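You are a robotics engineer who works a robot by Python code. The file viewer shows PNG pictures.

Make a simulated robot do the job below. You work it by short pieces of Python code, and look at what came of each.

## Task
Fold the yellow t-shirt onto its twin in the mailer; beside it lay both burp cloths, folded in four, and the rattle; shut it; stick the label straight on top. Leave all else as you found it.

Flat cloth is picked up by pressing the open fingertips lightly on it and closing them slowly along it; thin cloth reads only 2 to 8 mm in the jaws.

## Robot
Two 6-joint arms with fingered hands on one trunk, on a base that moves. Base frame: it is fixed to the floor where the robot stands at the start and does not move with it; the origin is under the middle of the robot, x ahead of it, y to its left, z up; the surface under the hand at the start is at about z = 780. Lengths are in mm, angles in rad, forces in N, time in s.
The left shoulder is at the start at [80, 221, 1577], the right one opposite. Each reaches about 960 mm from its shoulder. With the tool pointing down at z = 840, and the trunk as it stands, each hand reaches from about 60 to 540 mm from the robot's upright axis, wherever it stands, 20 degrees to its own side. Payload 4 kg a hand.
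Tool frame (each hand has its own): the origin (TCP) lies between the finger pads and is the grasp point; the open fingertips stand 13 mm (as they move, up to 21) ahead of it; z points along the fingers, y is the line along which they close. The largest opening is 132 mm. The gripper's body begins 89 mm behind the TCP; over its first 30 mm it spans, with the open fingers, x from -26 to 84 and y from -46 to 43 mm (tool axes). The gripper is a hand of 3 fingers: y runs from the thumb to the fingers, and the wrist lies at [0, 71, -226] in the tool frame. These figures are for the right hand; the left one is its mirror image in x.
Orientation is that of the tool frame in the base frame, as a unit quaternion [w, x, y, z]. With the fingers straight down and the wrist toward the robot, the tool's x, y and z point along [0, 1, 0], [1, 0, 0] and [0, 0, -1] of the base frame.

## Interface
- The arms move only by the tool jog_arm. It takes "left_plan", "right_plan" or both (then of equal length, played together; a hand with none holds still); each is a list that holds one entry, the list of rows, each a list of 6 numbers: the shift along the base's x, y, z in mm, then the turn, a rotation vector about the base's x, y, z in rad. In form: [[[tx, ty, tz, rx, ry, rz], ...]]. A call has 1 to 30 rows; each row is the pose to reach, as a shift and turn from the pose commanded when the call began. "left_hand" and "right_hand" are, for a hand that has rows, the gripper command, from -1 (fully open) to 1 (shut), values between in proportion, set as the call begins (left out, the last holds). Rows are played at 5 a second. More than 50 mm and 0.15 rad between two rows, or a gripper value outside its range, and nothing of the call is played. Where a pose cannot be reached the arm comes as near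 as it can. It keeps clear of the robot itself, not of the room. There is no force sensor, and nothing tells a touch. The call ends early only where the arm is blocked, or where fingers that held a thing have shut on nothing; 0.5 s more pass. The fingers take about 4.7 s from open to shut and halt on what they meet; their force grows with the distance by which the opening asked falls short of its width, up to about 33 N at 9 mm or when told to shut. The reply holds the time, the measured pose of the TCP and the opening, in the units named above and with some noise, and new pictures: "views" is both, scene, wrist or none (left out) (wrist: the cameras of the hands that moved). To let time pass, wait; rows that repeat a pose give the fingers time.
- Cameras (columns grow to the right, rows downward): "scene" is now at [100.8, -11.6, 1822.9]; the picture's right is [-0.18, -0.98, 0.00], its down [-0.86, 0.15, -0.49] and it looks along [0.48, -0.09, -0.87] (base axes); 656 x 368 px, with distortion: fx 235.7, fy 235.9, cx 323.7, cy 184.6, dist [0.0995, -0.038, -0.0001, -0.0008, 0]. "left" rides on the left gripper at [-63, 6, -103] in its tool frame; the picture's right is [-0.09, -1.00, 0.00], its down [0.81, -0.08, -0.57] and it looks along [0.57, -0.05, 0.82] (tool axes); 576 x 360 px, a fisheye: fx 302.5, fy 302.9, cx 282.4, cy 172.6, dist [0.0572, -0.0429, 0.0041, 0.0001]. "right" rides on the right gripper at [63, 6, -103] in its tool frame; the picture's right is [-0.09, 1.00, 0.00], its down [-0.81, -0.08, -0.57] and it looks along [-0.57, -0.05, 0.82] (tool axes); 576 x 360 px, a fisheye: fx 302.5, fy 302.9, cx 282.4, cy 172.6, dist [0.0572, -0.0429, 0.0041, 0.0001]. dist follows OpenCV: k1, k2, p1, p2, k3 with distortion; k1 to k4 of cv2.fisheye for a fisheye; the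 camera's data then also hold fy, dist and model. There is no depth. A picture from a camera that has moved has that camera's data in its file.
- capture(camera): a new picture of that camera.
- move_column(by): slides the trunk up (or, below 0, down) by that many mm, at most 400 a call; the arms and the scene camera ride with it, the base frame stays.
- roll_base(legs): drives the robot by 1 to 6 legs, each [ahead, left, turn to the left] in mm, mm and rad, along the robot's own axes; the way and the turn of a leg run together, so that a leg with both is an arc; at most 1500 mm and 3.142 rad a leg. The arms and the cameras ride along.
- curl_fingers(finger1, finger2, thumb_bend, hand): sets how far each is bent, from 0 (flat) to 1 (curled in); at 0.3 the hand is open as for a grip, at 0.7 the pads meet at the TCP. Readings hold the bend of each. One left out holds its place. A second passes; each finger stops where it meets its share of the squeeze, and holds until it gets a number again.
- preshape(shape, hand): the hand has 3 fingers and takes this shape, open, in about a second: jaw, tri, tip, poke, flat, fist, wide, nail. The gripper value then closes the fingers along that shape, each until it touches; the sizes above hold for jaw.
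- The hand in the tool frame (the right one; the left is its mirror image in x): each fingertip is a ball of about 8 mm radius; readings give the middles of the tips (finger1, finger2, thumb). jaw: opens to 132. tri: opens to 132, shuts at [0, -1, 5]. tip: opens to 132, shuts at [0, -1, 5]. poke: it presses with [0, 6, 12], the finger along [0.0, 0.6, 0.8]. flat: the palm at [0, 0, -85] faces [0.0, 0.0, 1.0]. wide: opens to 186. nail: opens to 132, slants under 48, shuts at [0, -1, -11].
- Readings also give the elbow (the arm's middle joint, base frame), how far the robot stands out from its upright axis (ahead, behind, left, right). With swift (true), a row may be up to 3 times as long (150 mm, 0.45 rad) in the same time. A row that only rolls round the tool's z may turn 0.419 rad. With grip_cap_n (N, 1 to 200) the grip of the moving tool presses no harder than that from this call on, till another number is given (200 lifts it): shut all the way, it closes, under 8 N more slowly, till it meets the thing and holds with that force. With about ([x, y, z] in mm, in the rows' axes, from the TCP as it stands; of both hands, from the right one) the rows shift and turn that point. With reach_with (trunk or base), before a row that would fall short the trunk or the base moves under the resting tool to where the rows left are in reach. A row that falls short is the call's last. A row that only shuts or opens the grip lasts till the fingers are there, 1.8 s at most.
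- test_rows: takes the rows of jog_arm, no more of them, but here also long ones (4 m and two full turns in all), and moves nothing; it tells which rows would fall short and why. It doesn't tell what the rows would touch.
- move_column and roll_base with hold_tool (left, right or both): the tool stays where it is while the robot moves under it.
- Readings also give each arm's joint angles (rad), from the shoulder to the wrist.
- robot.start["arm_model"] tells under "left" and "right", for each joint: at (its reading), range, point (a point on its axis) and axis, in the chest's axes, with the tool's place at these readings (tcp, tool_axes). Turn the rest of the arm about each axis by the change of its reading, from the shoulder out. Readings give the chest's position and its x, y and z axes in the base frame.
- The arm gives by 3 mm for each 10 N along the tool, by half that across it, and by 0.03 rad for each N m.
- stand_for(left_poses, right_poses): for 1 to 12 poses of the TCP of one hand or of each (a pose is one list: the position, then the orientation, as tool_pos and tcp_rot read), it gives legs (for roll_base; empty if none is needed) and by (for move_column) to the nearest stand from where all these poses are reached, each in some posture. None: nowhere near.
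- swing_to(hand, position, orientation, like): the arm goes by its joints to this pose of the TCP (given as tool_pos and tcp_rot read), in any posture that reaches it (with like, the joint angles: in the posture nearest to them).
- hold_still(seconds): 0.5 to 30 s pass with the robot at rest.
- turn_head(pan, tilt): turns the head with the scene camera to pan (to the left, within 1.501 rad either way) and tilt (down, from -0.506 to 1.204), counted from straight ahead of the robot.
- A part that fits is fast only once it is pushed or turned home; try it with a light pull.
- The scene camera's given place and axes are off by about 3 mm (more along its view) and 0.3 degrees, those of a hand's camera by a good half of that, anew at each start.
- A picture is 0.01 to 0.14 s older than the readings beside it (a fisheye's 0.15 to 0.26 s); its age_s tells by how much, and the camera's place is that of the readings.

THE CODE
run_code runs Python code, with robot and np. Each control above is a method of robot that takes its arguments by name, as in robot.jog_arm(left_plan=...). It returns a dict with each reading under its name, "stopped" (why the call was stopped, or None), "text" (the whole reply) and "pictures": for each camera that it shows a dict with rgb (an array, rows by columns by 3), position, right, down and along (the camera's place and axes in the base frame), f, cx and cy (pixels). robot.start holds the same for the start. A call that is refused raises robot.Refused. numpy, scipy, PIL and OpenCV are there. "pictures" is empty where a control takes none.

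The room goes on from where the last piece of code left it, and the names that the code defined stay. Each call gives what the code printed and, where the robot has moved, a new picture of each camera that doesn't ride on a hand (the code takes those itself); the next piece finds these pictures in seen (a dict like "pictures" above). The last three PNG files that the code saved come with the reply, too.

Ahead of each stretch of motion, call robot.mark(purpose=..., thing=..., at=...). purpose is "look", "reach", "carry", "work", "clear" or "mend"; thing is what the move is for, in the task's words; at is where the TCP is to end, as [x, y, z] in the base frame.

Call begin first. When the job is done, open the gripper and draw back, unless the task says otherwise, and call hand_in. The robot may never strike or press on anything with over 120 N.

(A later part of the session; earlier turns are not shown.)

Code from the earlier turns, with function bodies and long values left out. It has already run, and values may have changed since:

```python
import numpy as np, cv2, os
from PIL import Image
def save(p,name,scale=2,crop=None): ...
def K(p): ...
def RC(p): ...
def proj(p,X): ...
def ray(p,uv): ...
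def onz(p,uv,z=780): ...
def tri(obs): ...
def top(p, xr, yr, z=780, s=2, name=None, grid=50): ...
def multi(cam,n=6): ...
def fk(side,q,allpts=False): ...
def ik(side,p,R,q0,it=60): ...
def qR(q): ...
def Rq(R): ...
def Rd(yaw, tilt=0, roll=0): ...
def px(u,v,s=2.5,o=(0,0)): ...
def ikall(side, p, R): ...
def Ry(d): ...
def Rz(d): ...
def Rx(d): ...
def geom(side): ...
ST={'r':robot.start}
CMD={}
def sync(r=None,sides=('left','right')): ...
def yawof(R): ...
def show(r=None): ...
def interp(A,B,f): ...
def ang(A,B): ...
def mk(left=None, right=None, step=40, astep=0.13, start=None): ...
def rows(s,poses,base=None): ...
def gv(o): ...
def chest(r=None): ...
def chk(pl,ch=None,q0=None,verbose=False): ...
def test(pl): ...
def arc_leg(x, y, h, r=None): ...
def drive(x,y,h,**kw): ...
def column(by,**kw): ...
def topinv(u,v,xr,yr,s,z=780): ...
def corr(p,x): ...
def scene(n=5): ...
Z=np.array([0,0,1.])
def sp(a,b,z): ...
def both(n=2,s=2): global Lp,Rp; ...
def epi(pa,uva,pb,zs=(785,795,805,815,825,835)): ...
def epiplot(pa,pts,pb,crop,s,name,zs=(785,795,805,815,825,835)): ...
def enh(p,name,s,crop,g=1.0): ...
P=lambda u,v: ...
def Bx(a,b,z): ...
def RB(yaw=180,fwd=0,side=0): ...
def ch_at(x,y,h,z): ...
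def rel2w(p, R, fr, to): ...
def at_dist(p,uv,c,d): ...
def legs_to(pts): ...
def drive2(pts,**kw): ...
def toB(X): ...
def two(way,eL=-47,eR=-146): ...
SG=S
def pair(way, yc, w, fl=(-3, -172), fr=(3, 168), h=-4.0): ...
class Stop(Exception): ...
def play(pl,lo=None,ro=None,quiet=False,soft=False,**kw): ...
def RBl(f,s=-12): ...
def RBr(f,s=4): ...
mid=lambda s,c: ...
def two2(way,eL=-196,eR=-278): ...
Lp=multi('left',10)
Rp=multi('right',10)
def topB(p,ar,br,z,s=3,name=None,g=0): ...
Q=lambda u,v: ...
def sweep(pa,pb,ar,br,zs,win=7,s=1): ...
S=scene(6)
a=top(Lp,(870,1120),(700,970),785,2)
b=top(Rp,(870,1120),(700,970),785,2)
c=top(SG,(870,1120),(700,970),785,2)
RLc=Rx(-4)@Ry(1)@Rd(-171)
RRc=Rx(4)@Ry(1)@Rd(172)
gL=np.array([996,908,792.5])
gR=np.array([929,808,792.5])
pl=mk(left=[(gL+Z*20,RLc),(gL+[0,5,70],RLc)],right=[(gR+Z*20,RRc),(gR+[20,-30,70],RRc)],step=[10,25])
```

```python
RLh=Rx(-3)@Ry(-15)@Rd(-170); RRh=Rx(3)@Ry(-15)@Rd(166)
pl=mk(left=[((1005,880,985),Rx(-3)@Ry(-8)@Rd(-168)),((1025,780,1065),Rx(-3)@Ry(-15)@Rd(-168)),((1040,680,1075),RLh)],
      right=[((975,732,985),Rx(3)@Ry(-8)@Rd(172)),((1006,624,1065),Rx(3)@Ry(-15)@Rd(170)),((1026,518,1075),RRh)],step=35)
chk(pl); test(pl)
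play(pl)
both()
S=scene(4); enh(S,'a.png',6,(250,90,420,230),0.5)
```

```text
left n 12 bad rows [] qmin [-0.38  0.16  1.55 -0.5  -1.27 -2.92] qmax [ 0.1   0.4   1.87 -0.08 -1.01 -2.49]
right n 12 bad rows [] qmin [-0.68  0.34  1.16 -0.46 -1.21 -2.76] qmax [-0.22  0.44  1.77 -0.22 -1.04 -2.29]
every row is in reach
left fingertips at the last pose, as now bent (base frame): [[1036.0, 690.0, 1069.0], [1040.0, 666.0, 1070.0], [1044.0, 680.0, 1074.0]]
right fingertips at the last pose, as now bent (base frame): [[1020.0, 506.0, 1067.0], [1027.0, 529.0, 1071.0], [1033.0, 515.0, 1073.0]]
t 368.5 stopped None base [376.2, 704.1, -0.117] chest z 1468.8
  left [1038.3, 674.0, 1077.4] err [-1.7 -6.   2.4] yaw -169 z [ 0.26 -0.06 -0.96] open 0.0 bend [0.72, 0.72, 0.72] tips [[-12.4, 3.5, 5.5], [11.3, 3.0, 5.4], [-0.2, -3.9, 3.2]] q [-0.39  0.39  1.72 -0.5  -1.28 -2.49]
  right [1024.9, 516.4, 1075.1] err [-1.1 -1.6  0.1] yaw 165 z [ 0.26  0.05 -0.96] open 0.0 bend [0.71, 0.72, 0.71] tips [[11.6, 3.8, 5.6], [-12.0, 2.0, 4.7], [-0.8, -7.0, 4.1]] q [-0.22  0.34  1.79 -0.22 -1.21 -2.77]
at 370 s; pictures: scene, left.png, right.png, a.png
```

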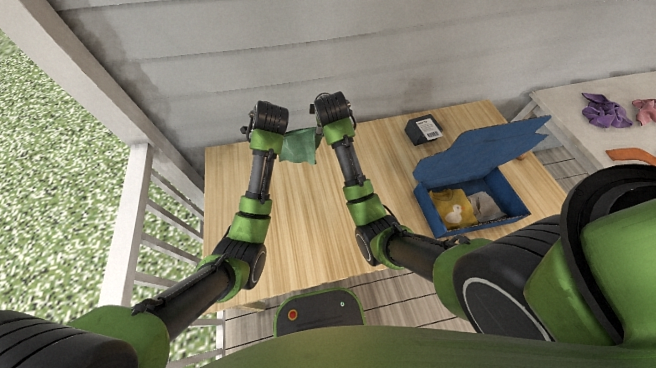

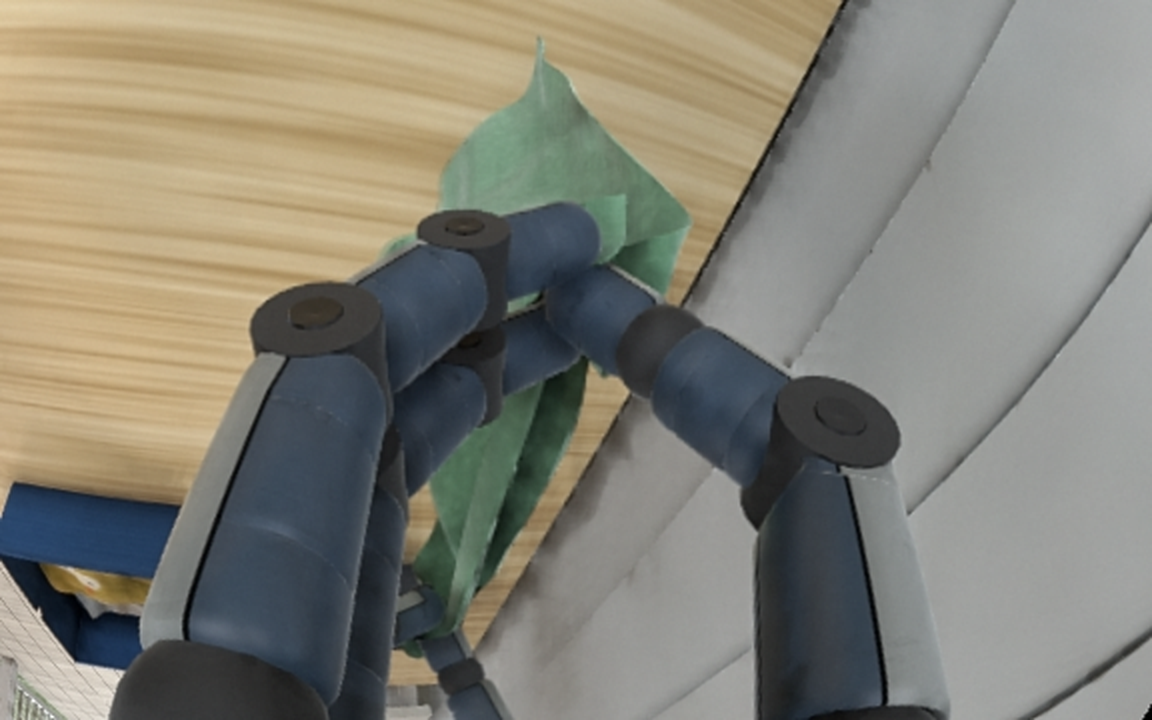

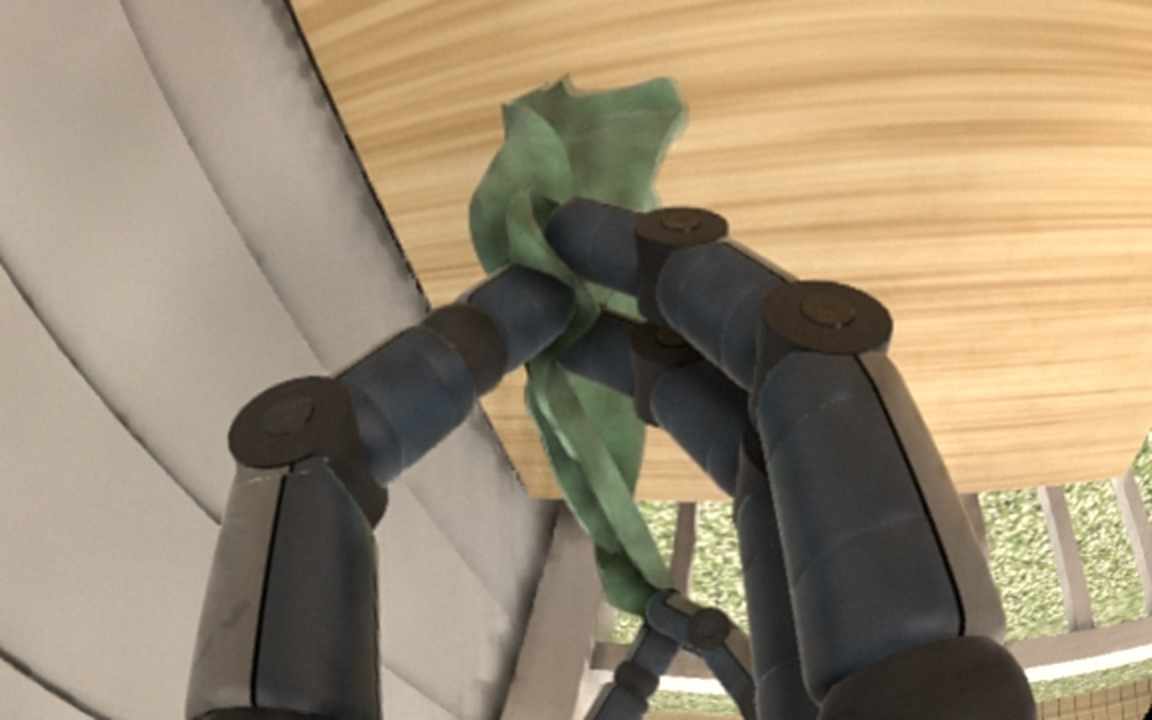

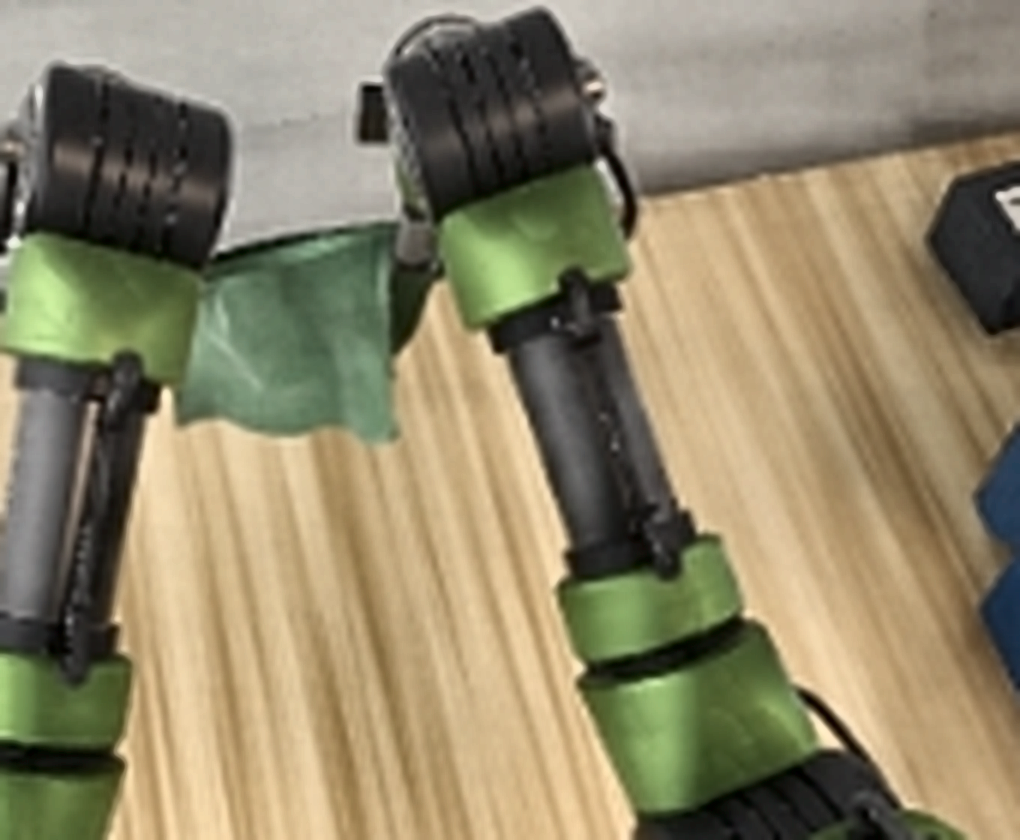

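```python
pl=mk(**pair([(1072,992,15),(1017,932,15),(937,864,12),(872,821,6),(842,805,0)],575,157,fl=(-3,-170),fr=(3,163),h=-5),step=[30,30,30,25,15])
chk(pl); test(pl)
play(pl)
both()
S=scene(4); top(S,(780,1130),(400,750),783,2.5,'b.png')
```

```text
left n 18 bad rows [] qmin [-0.55  0.02  1.35 -0.68 -1.21 -2.45] qmax [-0.38  0.46  1.62 -0.51 -0.95 -2.06]
right n 18 bad rows [] qmin [-0.27 -0.08  1.47 -0.35 -1.14 -2.74] qmax [-0.18  0.38  1.7  -0.23 -0.78 -2.52]
every row is in reach
left fingertips at the last pose, as now bent (base frame): [[844.0, 683.0, 800.0], [848.0, 659.0, 800.0], [853.0, 672.0, 802.0]]
right fingertips at the last pose, as now bent (base frame): [[828.0, 505.0, 799.0], [837.0, 528.0, 801.0], [842.0, 514.0, 801.0]]
t 374.9 stopped None base [376.2, 704.1, -0.117] chest z 1468.8
  left [849.2, 668.8, 807.7] err [-0.5 -4.4  2.7] yaw -170 z [ 0.01 -0.05 -1.  ] open 0.0 bend [0.72, 0.72, 0.72] tips [[-12.0, 1.8, 5.1], [11.3, 3.0, 5.4], [-0.2, -3.9, 3.2]] q [-0.57  0.02  1.48 -0.56 -1.04 -2.09]
  right [834.9, 514.3, 806.0] err [-1.1 -2.5  1. ] yaw 163 z [ 0.    0.05 -1.  ] open 0.0 bend [0.71, 0.72, 0.71] tips [[11.6, 3.8, 5.6], [-12.0, 2.0, 4.7], [-0.8, -7.0, 4.1]] q [-0.26 -0.1   1.6  -0.31 -0.88 -2.56]
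at 375 s; pictures: scene, left.png, right.png, b.png
```

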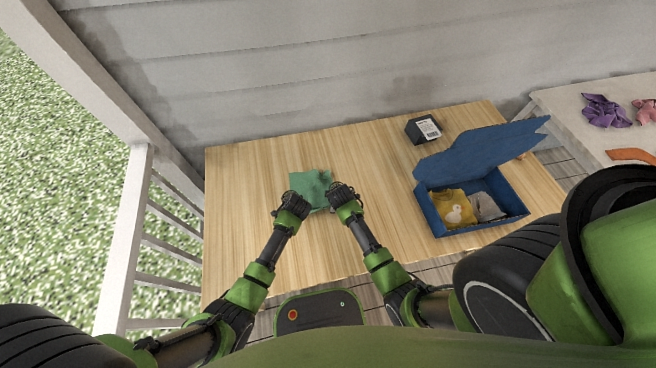

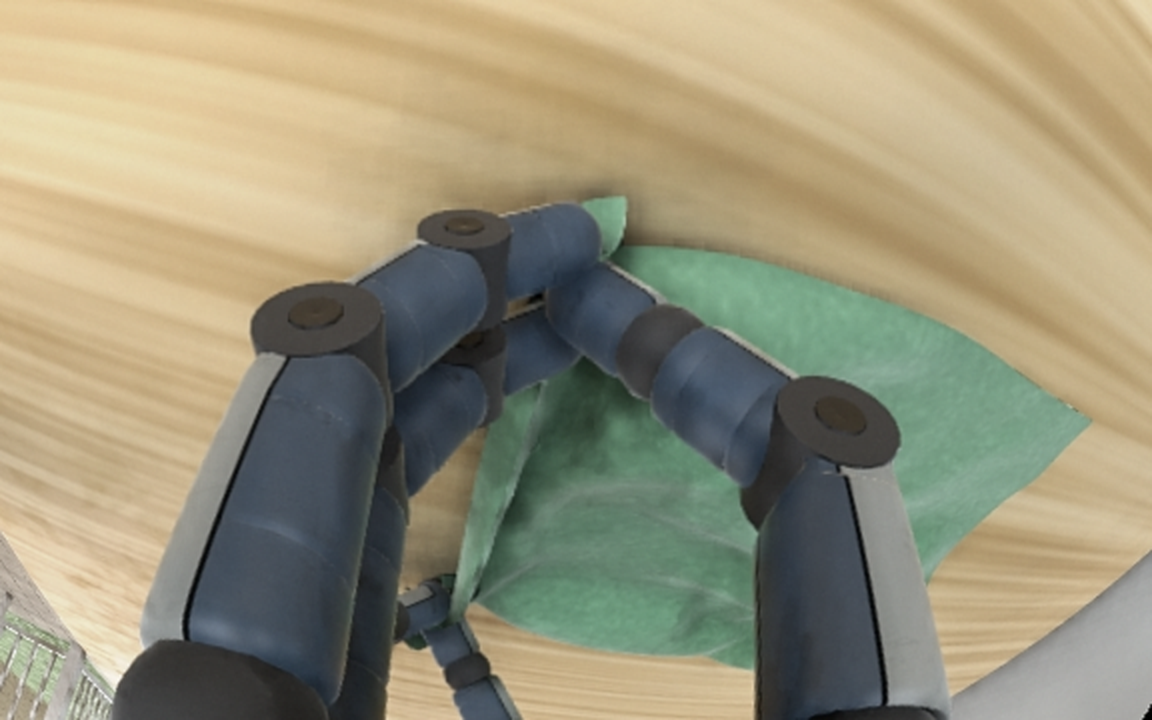

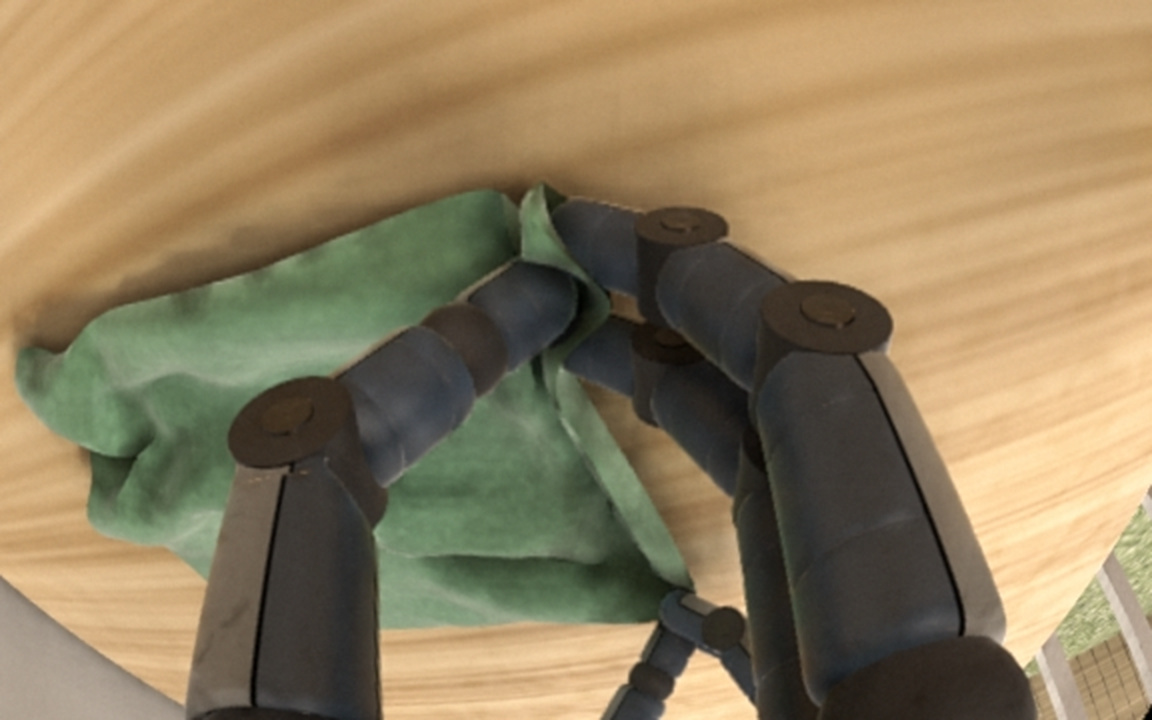

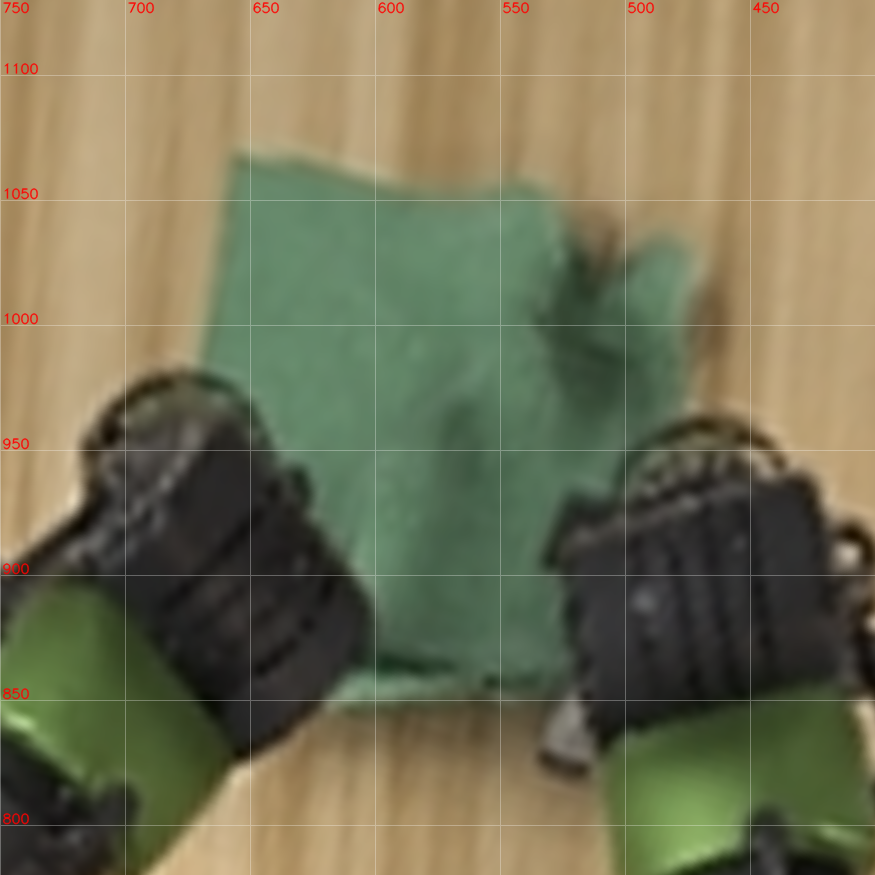

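```python
robot.mark(purpose="clear",thing="green burp cloth",at=[822,672,830])
pl=mk(**pair([(839,803,0),(820,802,0),(815,832,0)],593,154,fl=(-3,-170),fr=(3,163),h=-5),step=[1.2,4,14])
play(pl,lo=34,ro=34,soft=True)
robot.mark(purpose="reach",thing="green burp cloth",at=[950,650,794])
RLm=Rx(-1)@Ry(0.5)@Rd(-184)
pl=mk(left=[((890,675,865),Rx(-2)@Rd(-178)),((950,665,862),RLm)],right=[((860,460,872),Rx(3)@Rd(162)),((925,420,880),Rx(3)@Rd(160))],step=40)
chk(pl); play(pl,lo=46,ro=46)
both(3)
S=scene(5); top(S,(780,1130),(400,750),783,2.5,'b.png')
```

```text
t 378.6 stopped None base [376.2, 704.1, -0.117] chest z 1468.8
  left [820.3, 670.0, 832.7] err [-1.5 -1.8  0.7] yaw -170 z [ 0.   -0.05 -1.  ] open 35.0 bend [0.59, 0.59, 0.6] tips [[-11.6, 26.1, 5.4], [10.8, 24.6, 4.9], [-0.8, -25.6, 3.9]] q [-0.62 -0.05  1.63 -0.56 -1.14 -2.1 ]
  right [807.8, 516.6, 832.7] err [-0.6 -1.8  0.7] yaw 163 z [-0.    0.05 -1.  ] open 35.4 bend [0.59, 0.59, 0.59] tips [[11.7, 24.6, 4.9], [-11.6, 26.3, 4.1], [0.3, -27.3, 3.5]] q [-0.28 -0.17  1.76 -0.3  -0.96 -2.57]
left n 5 bad rows [] qmin [-0.56 -0.    1.36 -0.5  -1.12 -2.58] qmax [-0.42  0.24  1.61 -0.33 -0.99 -2.21]
right n 5 bad rows [] qmin [-0.22 -0.13  1.55 -0.26 -1.04 -2.84] qmax [-0.02  0.14  1.75 -0.14 -0.98 -2.64]
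t 380.1 stopped None base [376.3, 704.1, -0.117] chest z 1468.8
  left [949.2, 663.6, 862.6] err [-0.8 -1.4  0.6] yaw 176 z [-0.01 -0.02 -1.  ] open 45.5 bend [0.56, 0.56, 0.56] tips [[-11.9, 30.8, 5.1], [11.3, 30.4, 5.7], [0.0, -31.9, 3.0]] q [-0.42  0.22  1.39 -0.34 -1.   -2.58]
  right [924.1, 418.1, 880.7] err [-0.9 -1.9  0.7] yaw 160 z [-0.    0.05 -1.  ] open 46.0 bend [0.56, 0.56, 0.56] tips [[11.5, 31.0, 4.9], [-12.0, 31.1, 5.4], [-0.3, -32.1, 4.1]] q [-0.02  0.13  1.58 -0.14 -1.03 -2.84]
at 380 s; pictures: scene, left.png, right.png, b.png
```

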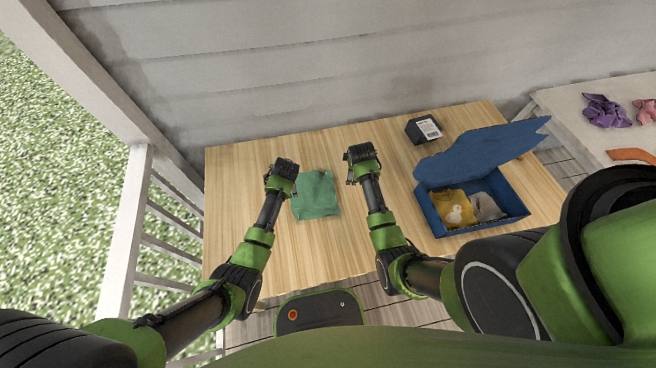

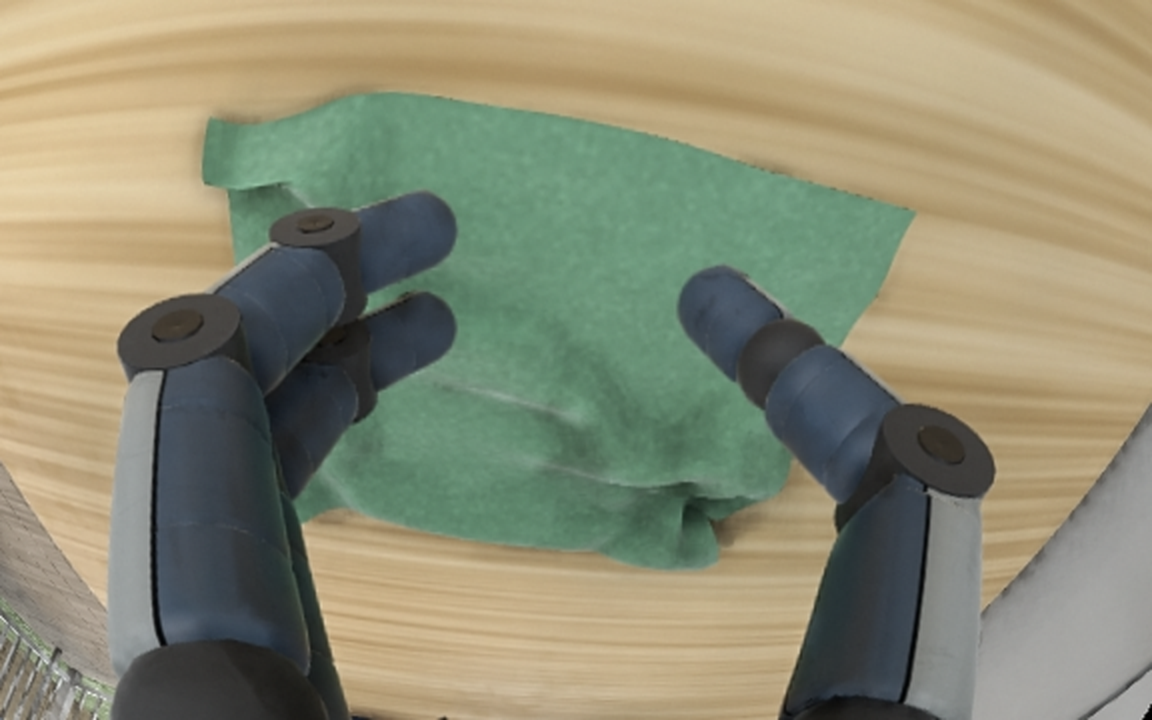

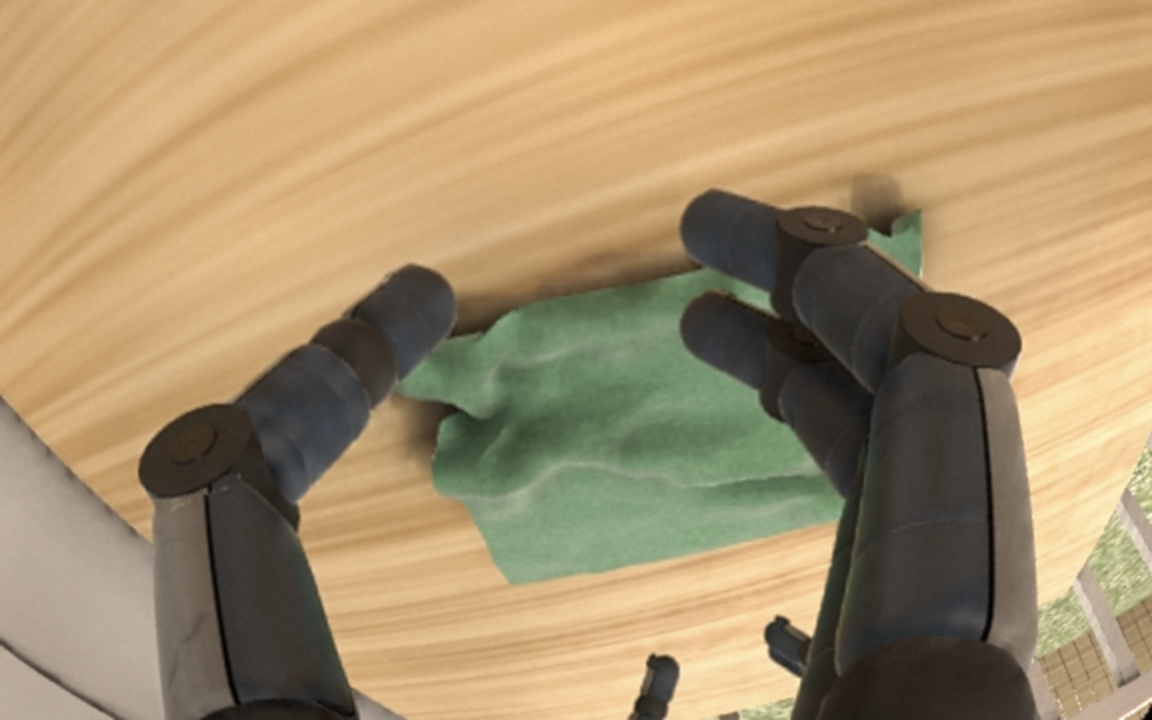

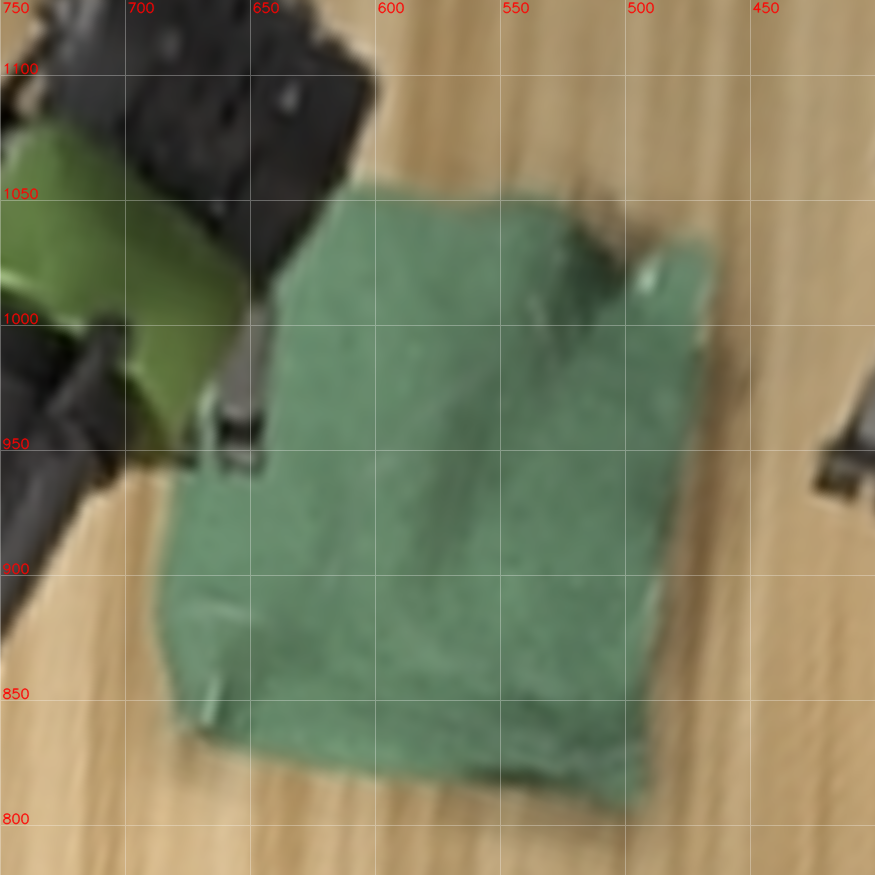

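```python
RLm=Rx(-1)@Ry(0.5)@Rd(-183)
pl=mk(left=[((950,653,820),RLm),((950,651,793),RLm)],step=[35,12])
play(pl)
robot.mark(purpose="work",thing="green burp cloth",at=[950,780,793])
pl=mk(left=[((950,780,793),RLm)],step=11)
chk(pl); play(pl)
both(3)
S=scene(5); top(S,(780,1130),(500,850),783,2.5,'b.png')
```

```text
t 381.7 stopped None base [376.2, 704.1, -0.117] chest z 1468.9
  left [949.5, 649.4, 794.9] err [-0.5 -1.6  1.9] yaw 177 z [-0.01 -0.01 -1.  ] open 45.5 bend [0.56, 0.56, 0.56] tips [[-11.9, 30.8, 5.1], [11.3, 30.4, 5.7], [0.0, -31.9, 3.0]] q [-0.45  0.29  1.1  -0.43 -0.81 -2.42]
  right [923.5, 418.5, 880.8] err [-1.5 -1.5  0.8] yaw 160 z [-0.    0.05 -1.  ] open 46.0 bend [0.56, 0.56, 0.56] tips [[11.5, 31.0, 4.9], [-12.0, 31.1, 5.4], [-0.3, -32.1, 4.1]] q [-0.02  0.13  1.57 -0.14 -1.03 -2.84]
left n 12 bad rows [] qmin [-0.43  0.13  1.1  -0.41 -0.79 -2.79] qmax [-0.18  0.28  1.3  -0.21 -0.77 -2.44]
t 384.8 stopped None base [376.2, 704.1, -0.117] chest z 1468.9
  left [950.1, 777.7, 794.7] err [ 0.1 -2.3  1.7] yaw 177 z [-0.01 -0.02 -1.  ] open 46.0 bend [0.56, 0.56, 0.56] tips [[-11.9, 30.8, 5.1], [11.3, 30.4, 5.7], [-0.1, -30.8, 4.1]] q [-0.19  0.12  1.32 -0.21 -0.78 -2.79]
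  right [923.7, 418.5, 880.8] err [-1.3 -1.5  0.8] yaw 160 z [-0.    0.05 -1.  ] open 46.0 bend [0.56, 0.56, 0.56] tips [[11.5, 31.0, 4.9], [-12.0, 31.1, 5.4], [-0.3, -32.1, 4.1]] q [-0.02  0.13  1.57 -0.14 -1.03 -2.84]
at 385 s; pictures: scene, left.png, right.png, b.png
```

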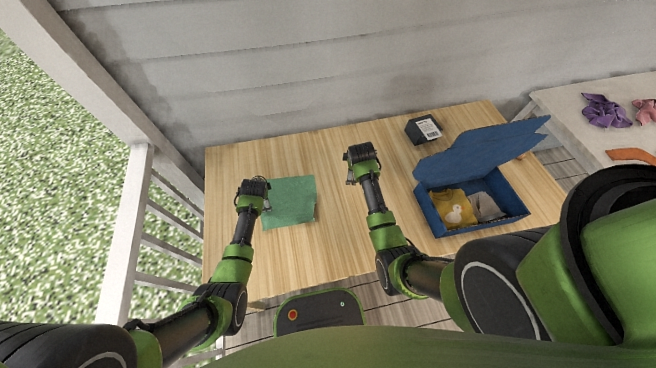

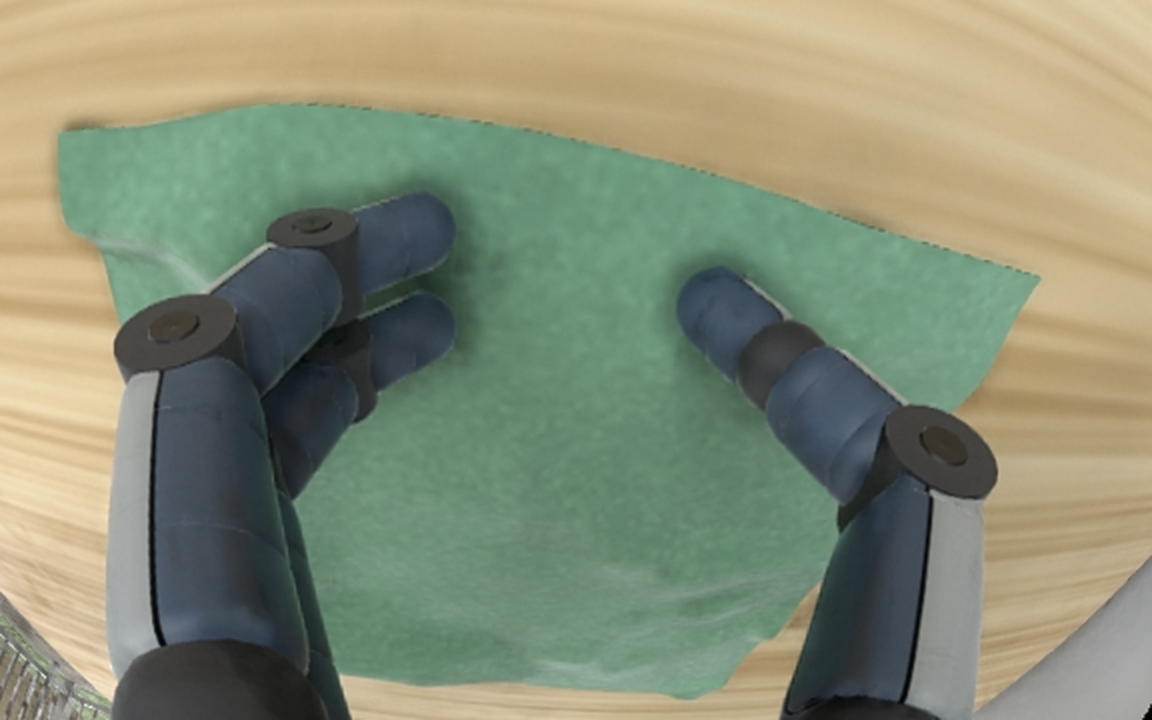

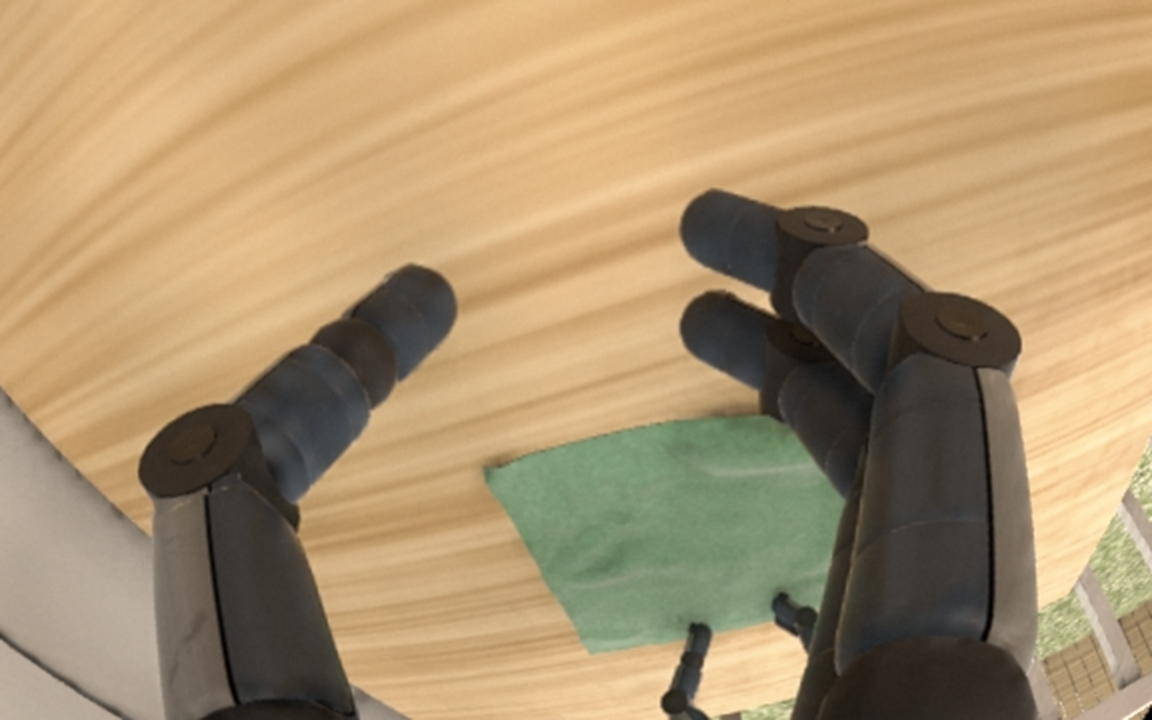

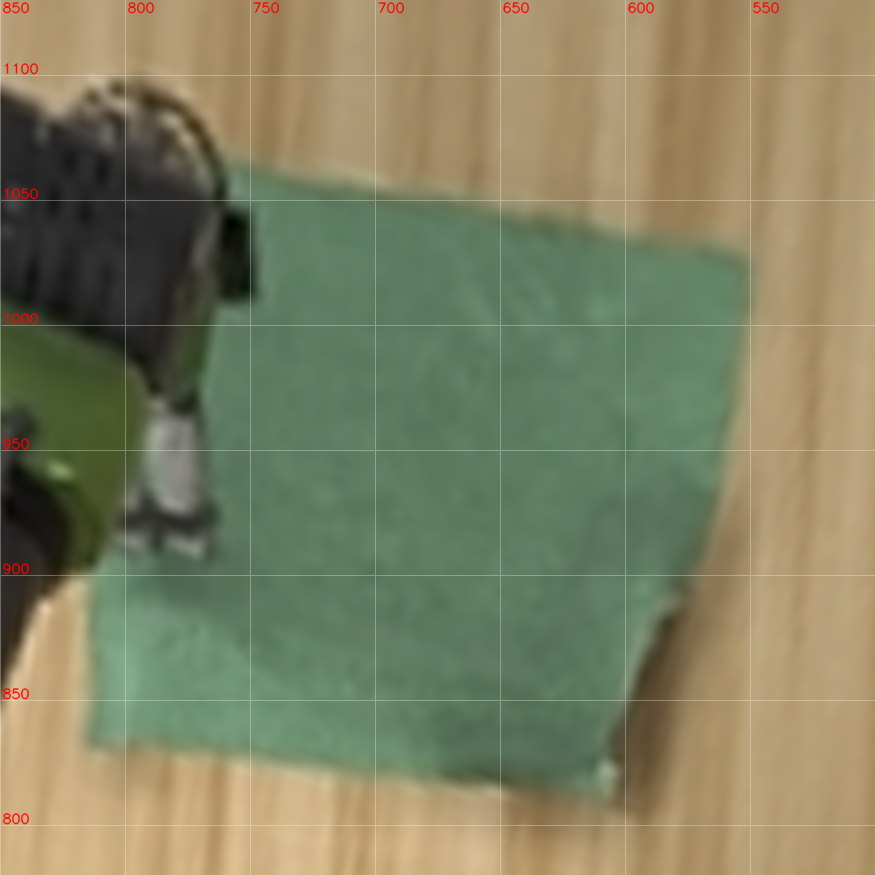

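```python
pl=mk(left=[((962,822,793),Rx(-1)@Ry(0.5)@Rd(-180))],right=[((900,540,872),Rx(3)@Rd(166))],step=[26])
pl=mk(left=[((962,822,793),Rx(-1)@Ry(0.5)@Rd(-180))],right=[((895,545,872),Rx(3)@Rd(166))],step=[26])
chk(pl); play(pl)
both(4)
S=scene(5); top(S,(780,1130),(540,890),783,2.5,'b.png')
```

```text
left n 5 bad rows [] qmin [-0.16  0.13  1.29 -0.2  -0.77 -2.85] qmax [-0.09  0.14  1.3  -0.17 -0.76 -2.8 ]
right n 5 bad rows [] qmin [-0.31  0.07  1.57 -0.27 -1.05 -2.8 ] qmax [-0.08  0.12  1.61 -0.17 -1.03 -2.63]
t 386.6 stopped None base [376.2, 704.1, -0.117] chest z 1468.8
  left [961.5, 820.3, 794.9] err [-0.5 -1.7  1.9] yaw 180 z [-0.   -0.02 -1.  ] open 46.6 bend [0.56, 0.56, 0.56] tips [[-11.9, 30.8, 5.1], [11.3, 30.4, 5.7], [-0.1, -31.5, 4.6]] q [-0.09  0.13  1.32 -0.18 -0.77 -2.84]
  right [893.9, 543.8, 872.0] err [-1.1 -1.2  0. ] yaw 166 z [-0.    0.06 -1.  ] open 46.0 bend [0.56, 0.56, 0.56] tips [[11.5, 31.0, 4.9], [-12.0, 31.1, 5.4], [-0.3, -32.1, 4.1]] q [-0.3   0.05  1.64 -0.26 -1.05 -2.64]
at 387 s; pictures: scene, left.png, right.png, b.png
```

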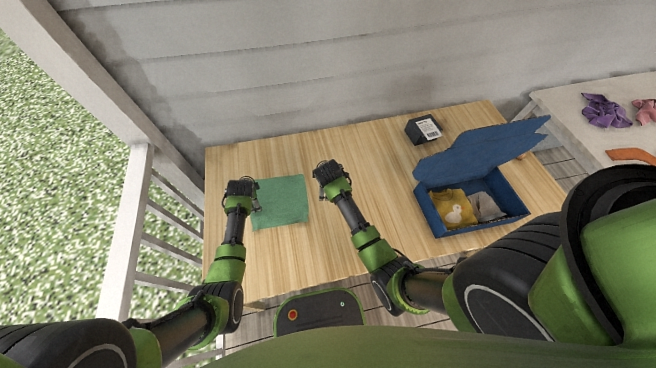

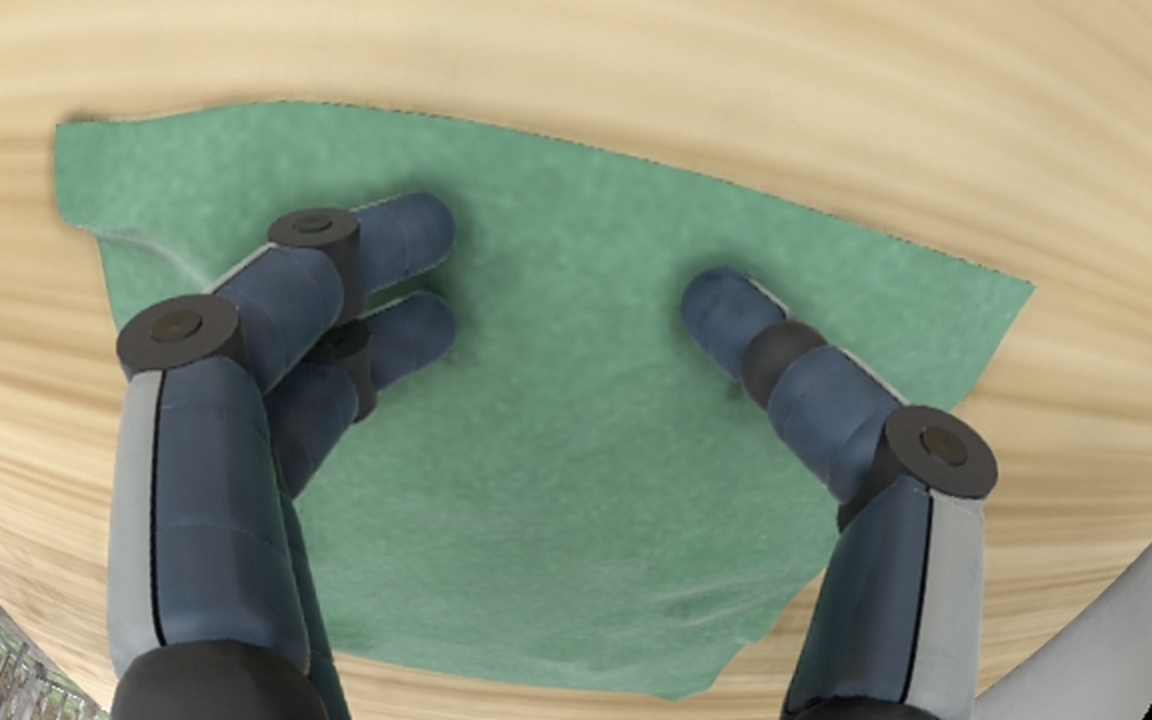

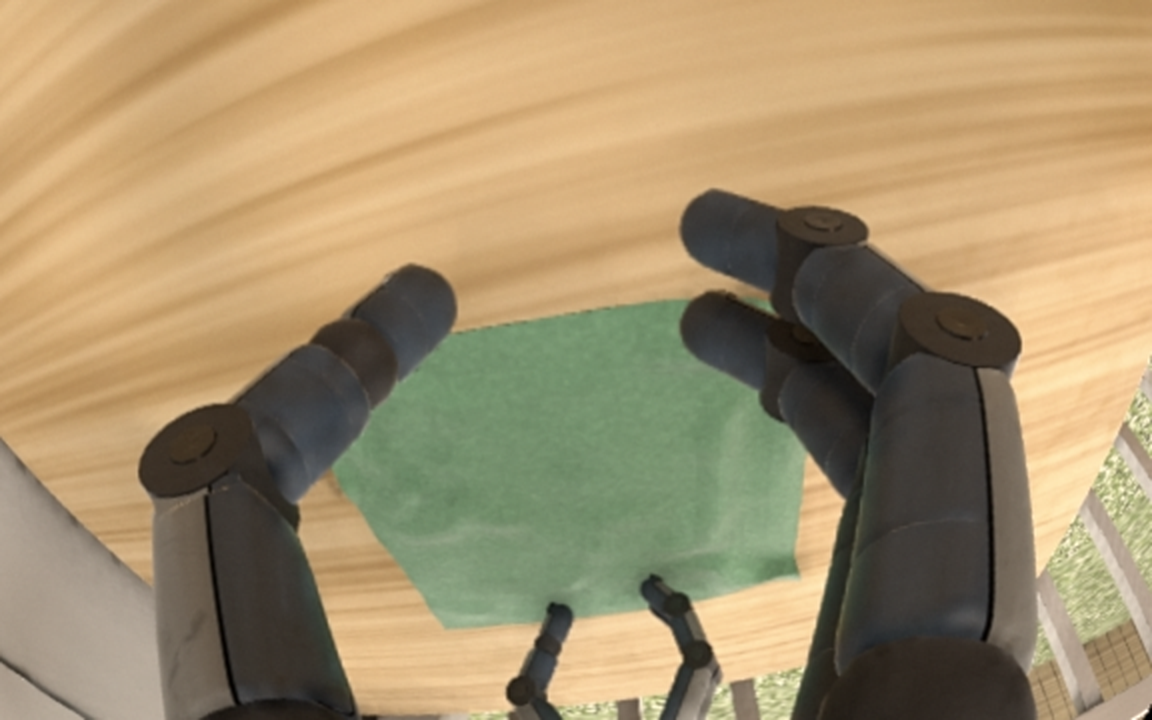

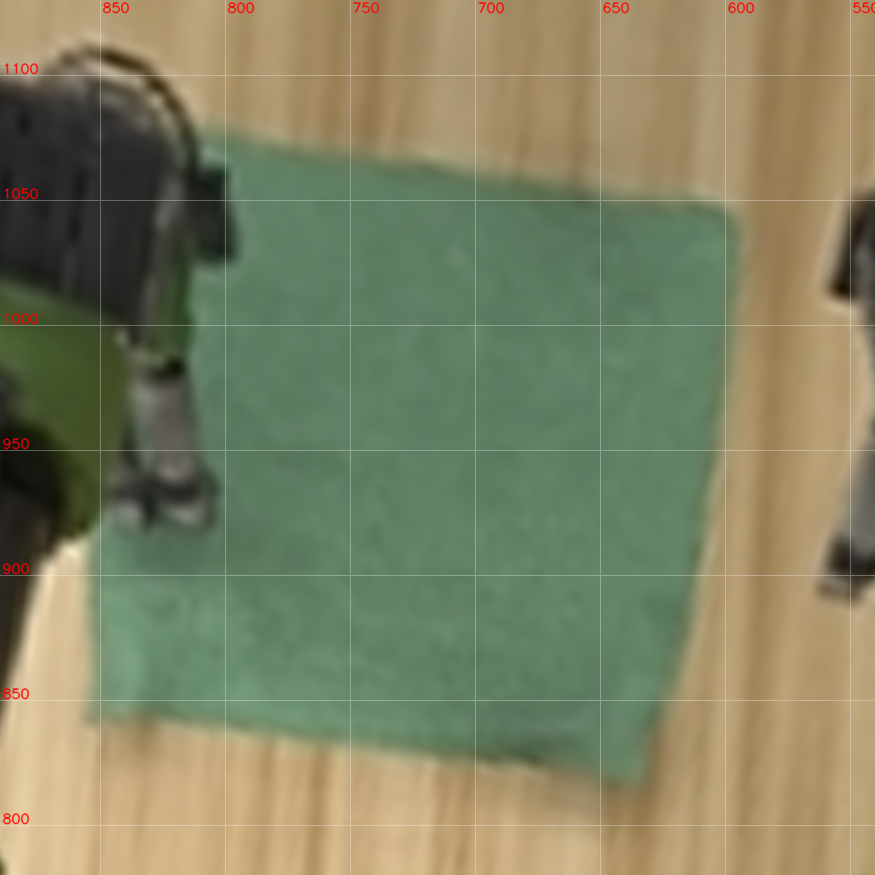

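```python
print(onz(Lp,[P(1035,286)],782),onz(Lp,[P(56,125)],786))
RLm=CMD['left'][1]
RRm=Rx(1)@Ry(0.5)@Rd(172); gR=np.array([934,637,792.5]); gL=np.array([960.5,822,793.])
robot.mark(purpose="reach",thing="green burp cloth",at=[float(v) for v in gR])
pl=mk(right=[(gR+[-4,-12,30],RRm),(gR,RRm)],step=[35,12]); chk(pl)
play(pl)
robot.mark(purpose="work",thing="green burp cloth",at=[870,740,803])
play({'left':[(gL,RLm)]*9,'right':[(gR,RRm)]*9},lo=0,ro=0)
w=np.linalg.norm(gL-gR); print(w)
pp=pair([(985,935,25)],672,w+1,fl=(-1,-180),fr=(1,170),h=-6)
pl=mk(left=[(gL+Z*20,RLm),(gL+[12,-12,100],Ry(-12)@RLm),pp['left'][0]],right=[(gR+Z*20,RRm),(gR+[14,-12,100],Ry(-12)@RRm),pp['right'][0]],step=[10,25,25])
chk(pl); play(pl)
both()
```

```text
[[1083.1  834.   782. ]] [[843.2 856.3 786. ]]
right n 6 bad rows [] qmin [-0.49  0.12  1.09 -0.43 -1.   -2.59] qmax [-0.36  0.29  1.51 -0.3  -0.8  -2.42]
t 388.3 stopped None base [376.2, 704.1, -0.117] chest z 1468.9
  left [961.4, 820.7, 795.0] err [-0.6 -1.3  2. ] yaw 180 z [-0.01 -0.02 -1.  ] open 46.2 bend [0.56, 0.56, 0.56] tips [[-11.9, 30.8, 5.1], [11.3, 30.4, 5.7], [-0.1, -31.5, 4.6]] q [-0.09  0.13  1.32 -0.18 -0.77 -2.84]
  right [932.7, 635.8, 794.5] err [-1.3 -1.2  2. ] yaw 172 z [-0.01  0.02 -1.  ] open 46.2 bend [0.56, 0.56, 0.56] tips [[11.5, 31.0, 4.9], [-12.0, 31.1, 5.4], [-0.3, -32.1, 4.1]] q [-0.49  0.27  1.13 -0.43 -0.82 -2.42]
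t 390.7 stopped None base [376.2, 704.1, -0.117] chest z 1468.9
  left [959.7, 820.9, 795.1] err [-0.8 -1.1  2.1] yaw 180 z [-0.   -0.02 -1.  ] open 0.0 bend [0.71, 0.72, 0.7] tips [[-12.1, 5.6, 5.3], [11.7, 2.1, 7.0], [0.6, -10.2, 4.2]] q [-0.09  0.12  1.33 -0.17 -0.77 -2.84]
  right [934.1, 636.5, 796.0] err [ 0.1 -0.5  3.5] yaw 172 z [-0.    0.02 -1.  ] open 0.0 bend [0.7, 0.71, 0.7] tips [[12.6, 6.7, 5.9], [-11.9, 3.9, 7.0], [0.2, -8.2, 6.2]] q [-0.49  0.27  1.13 -0.43 -0.82 -2.42]
186.88900449197112
left n 9 bad rows [] qmin [-0.27  0.01  1.33 -0.55 -0.83 -2.86] qmax [-0.09  0.13  1.71 -0.16 -0.69 -2.52]
right n 9 bad rows [] qmin [-0.48  0.07  1.14 -0.57 -0.89 -2.47] qmax [-0.4   0.28  1.65 -0.4  -0.71 -2.41]
t 393.3 stopped None base [376.2, 704.1, -0.117] chest z 1468.8
  left [993.8, 763.7, 935.7] err [-1.  -1.7  0.7] yaw -180 z [ 0.42 -0.02 -0.91] open 0.0 bend [0.72, 0.72, 0.71] tips [[-12.6, 3.4, 5.5], [11.4, 2.1, 5.4], [0.6, -6.9, 3.3]] q [-0.27  0.    1.74 -0.54 -0.7  -2.53]
  right [974.4, 577.4, 935.0] err [-0.8 -1.2  0. ] yaw 169 z [ 0.42  0.02 -0.91] open 0.0 bend [0.72, 0.71, 0.7] tips [[11.6, 3.3, 4.4], [-11.4, 3.9, 6.5], [-0.3, -6.5, 3.9]] q [-0.4   0.05  1.67 -0.56 -0.71 -2.42]
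at 394 s; pictures: scene, left.png, right.png
```

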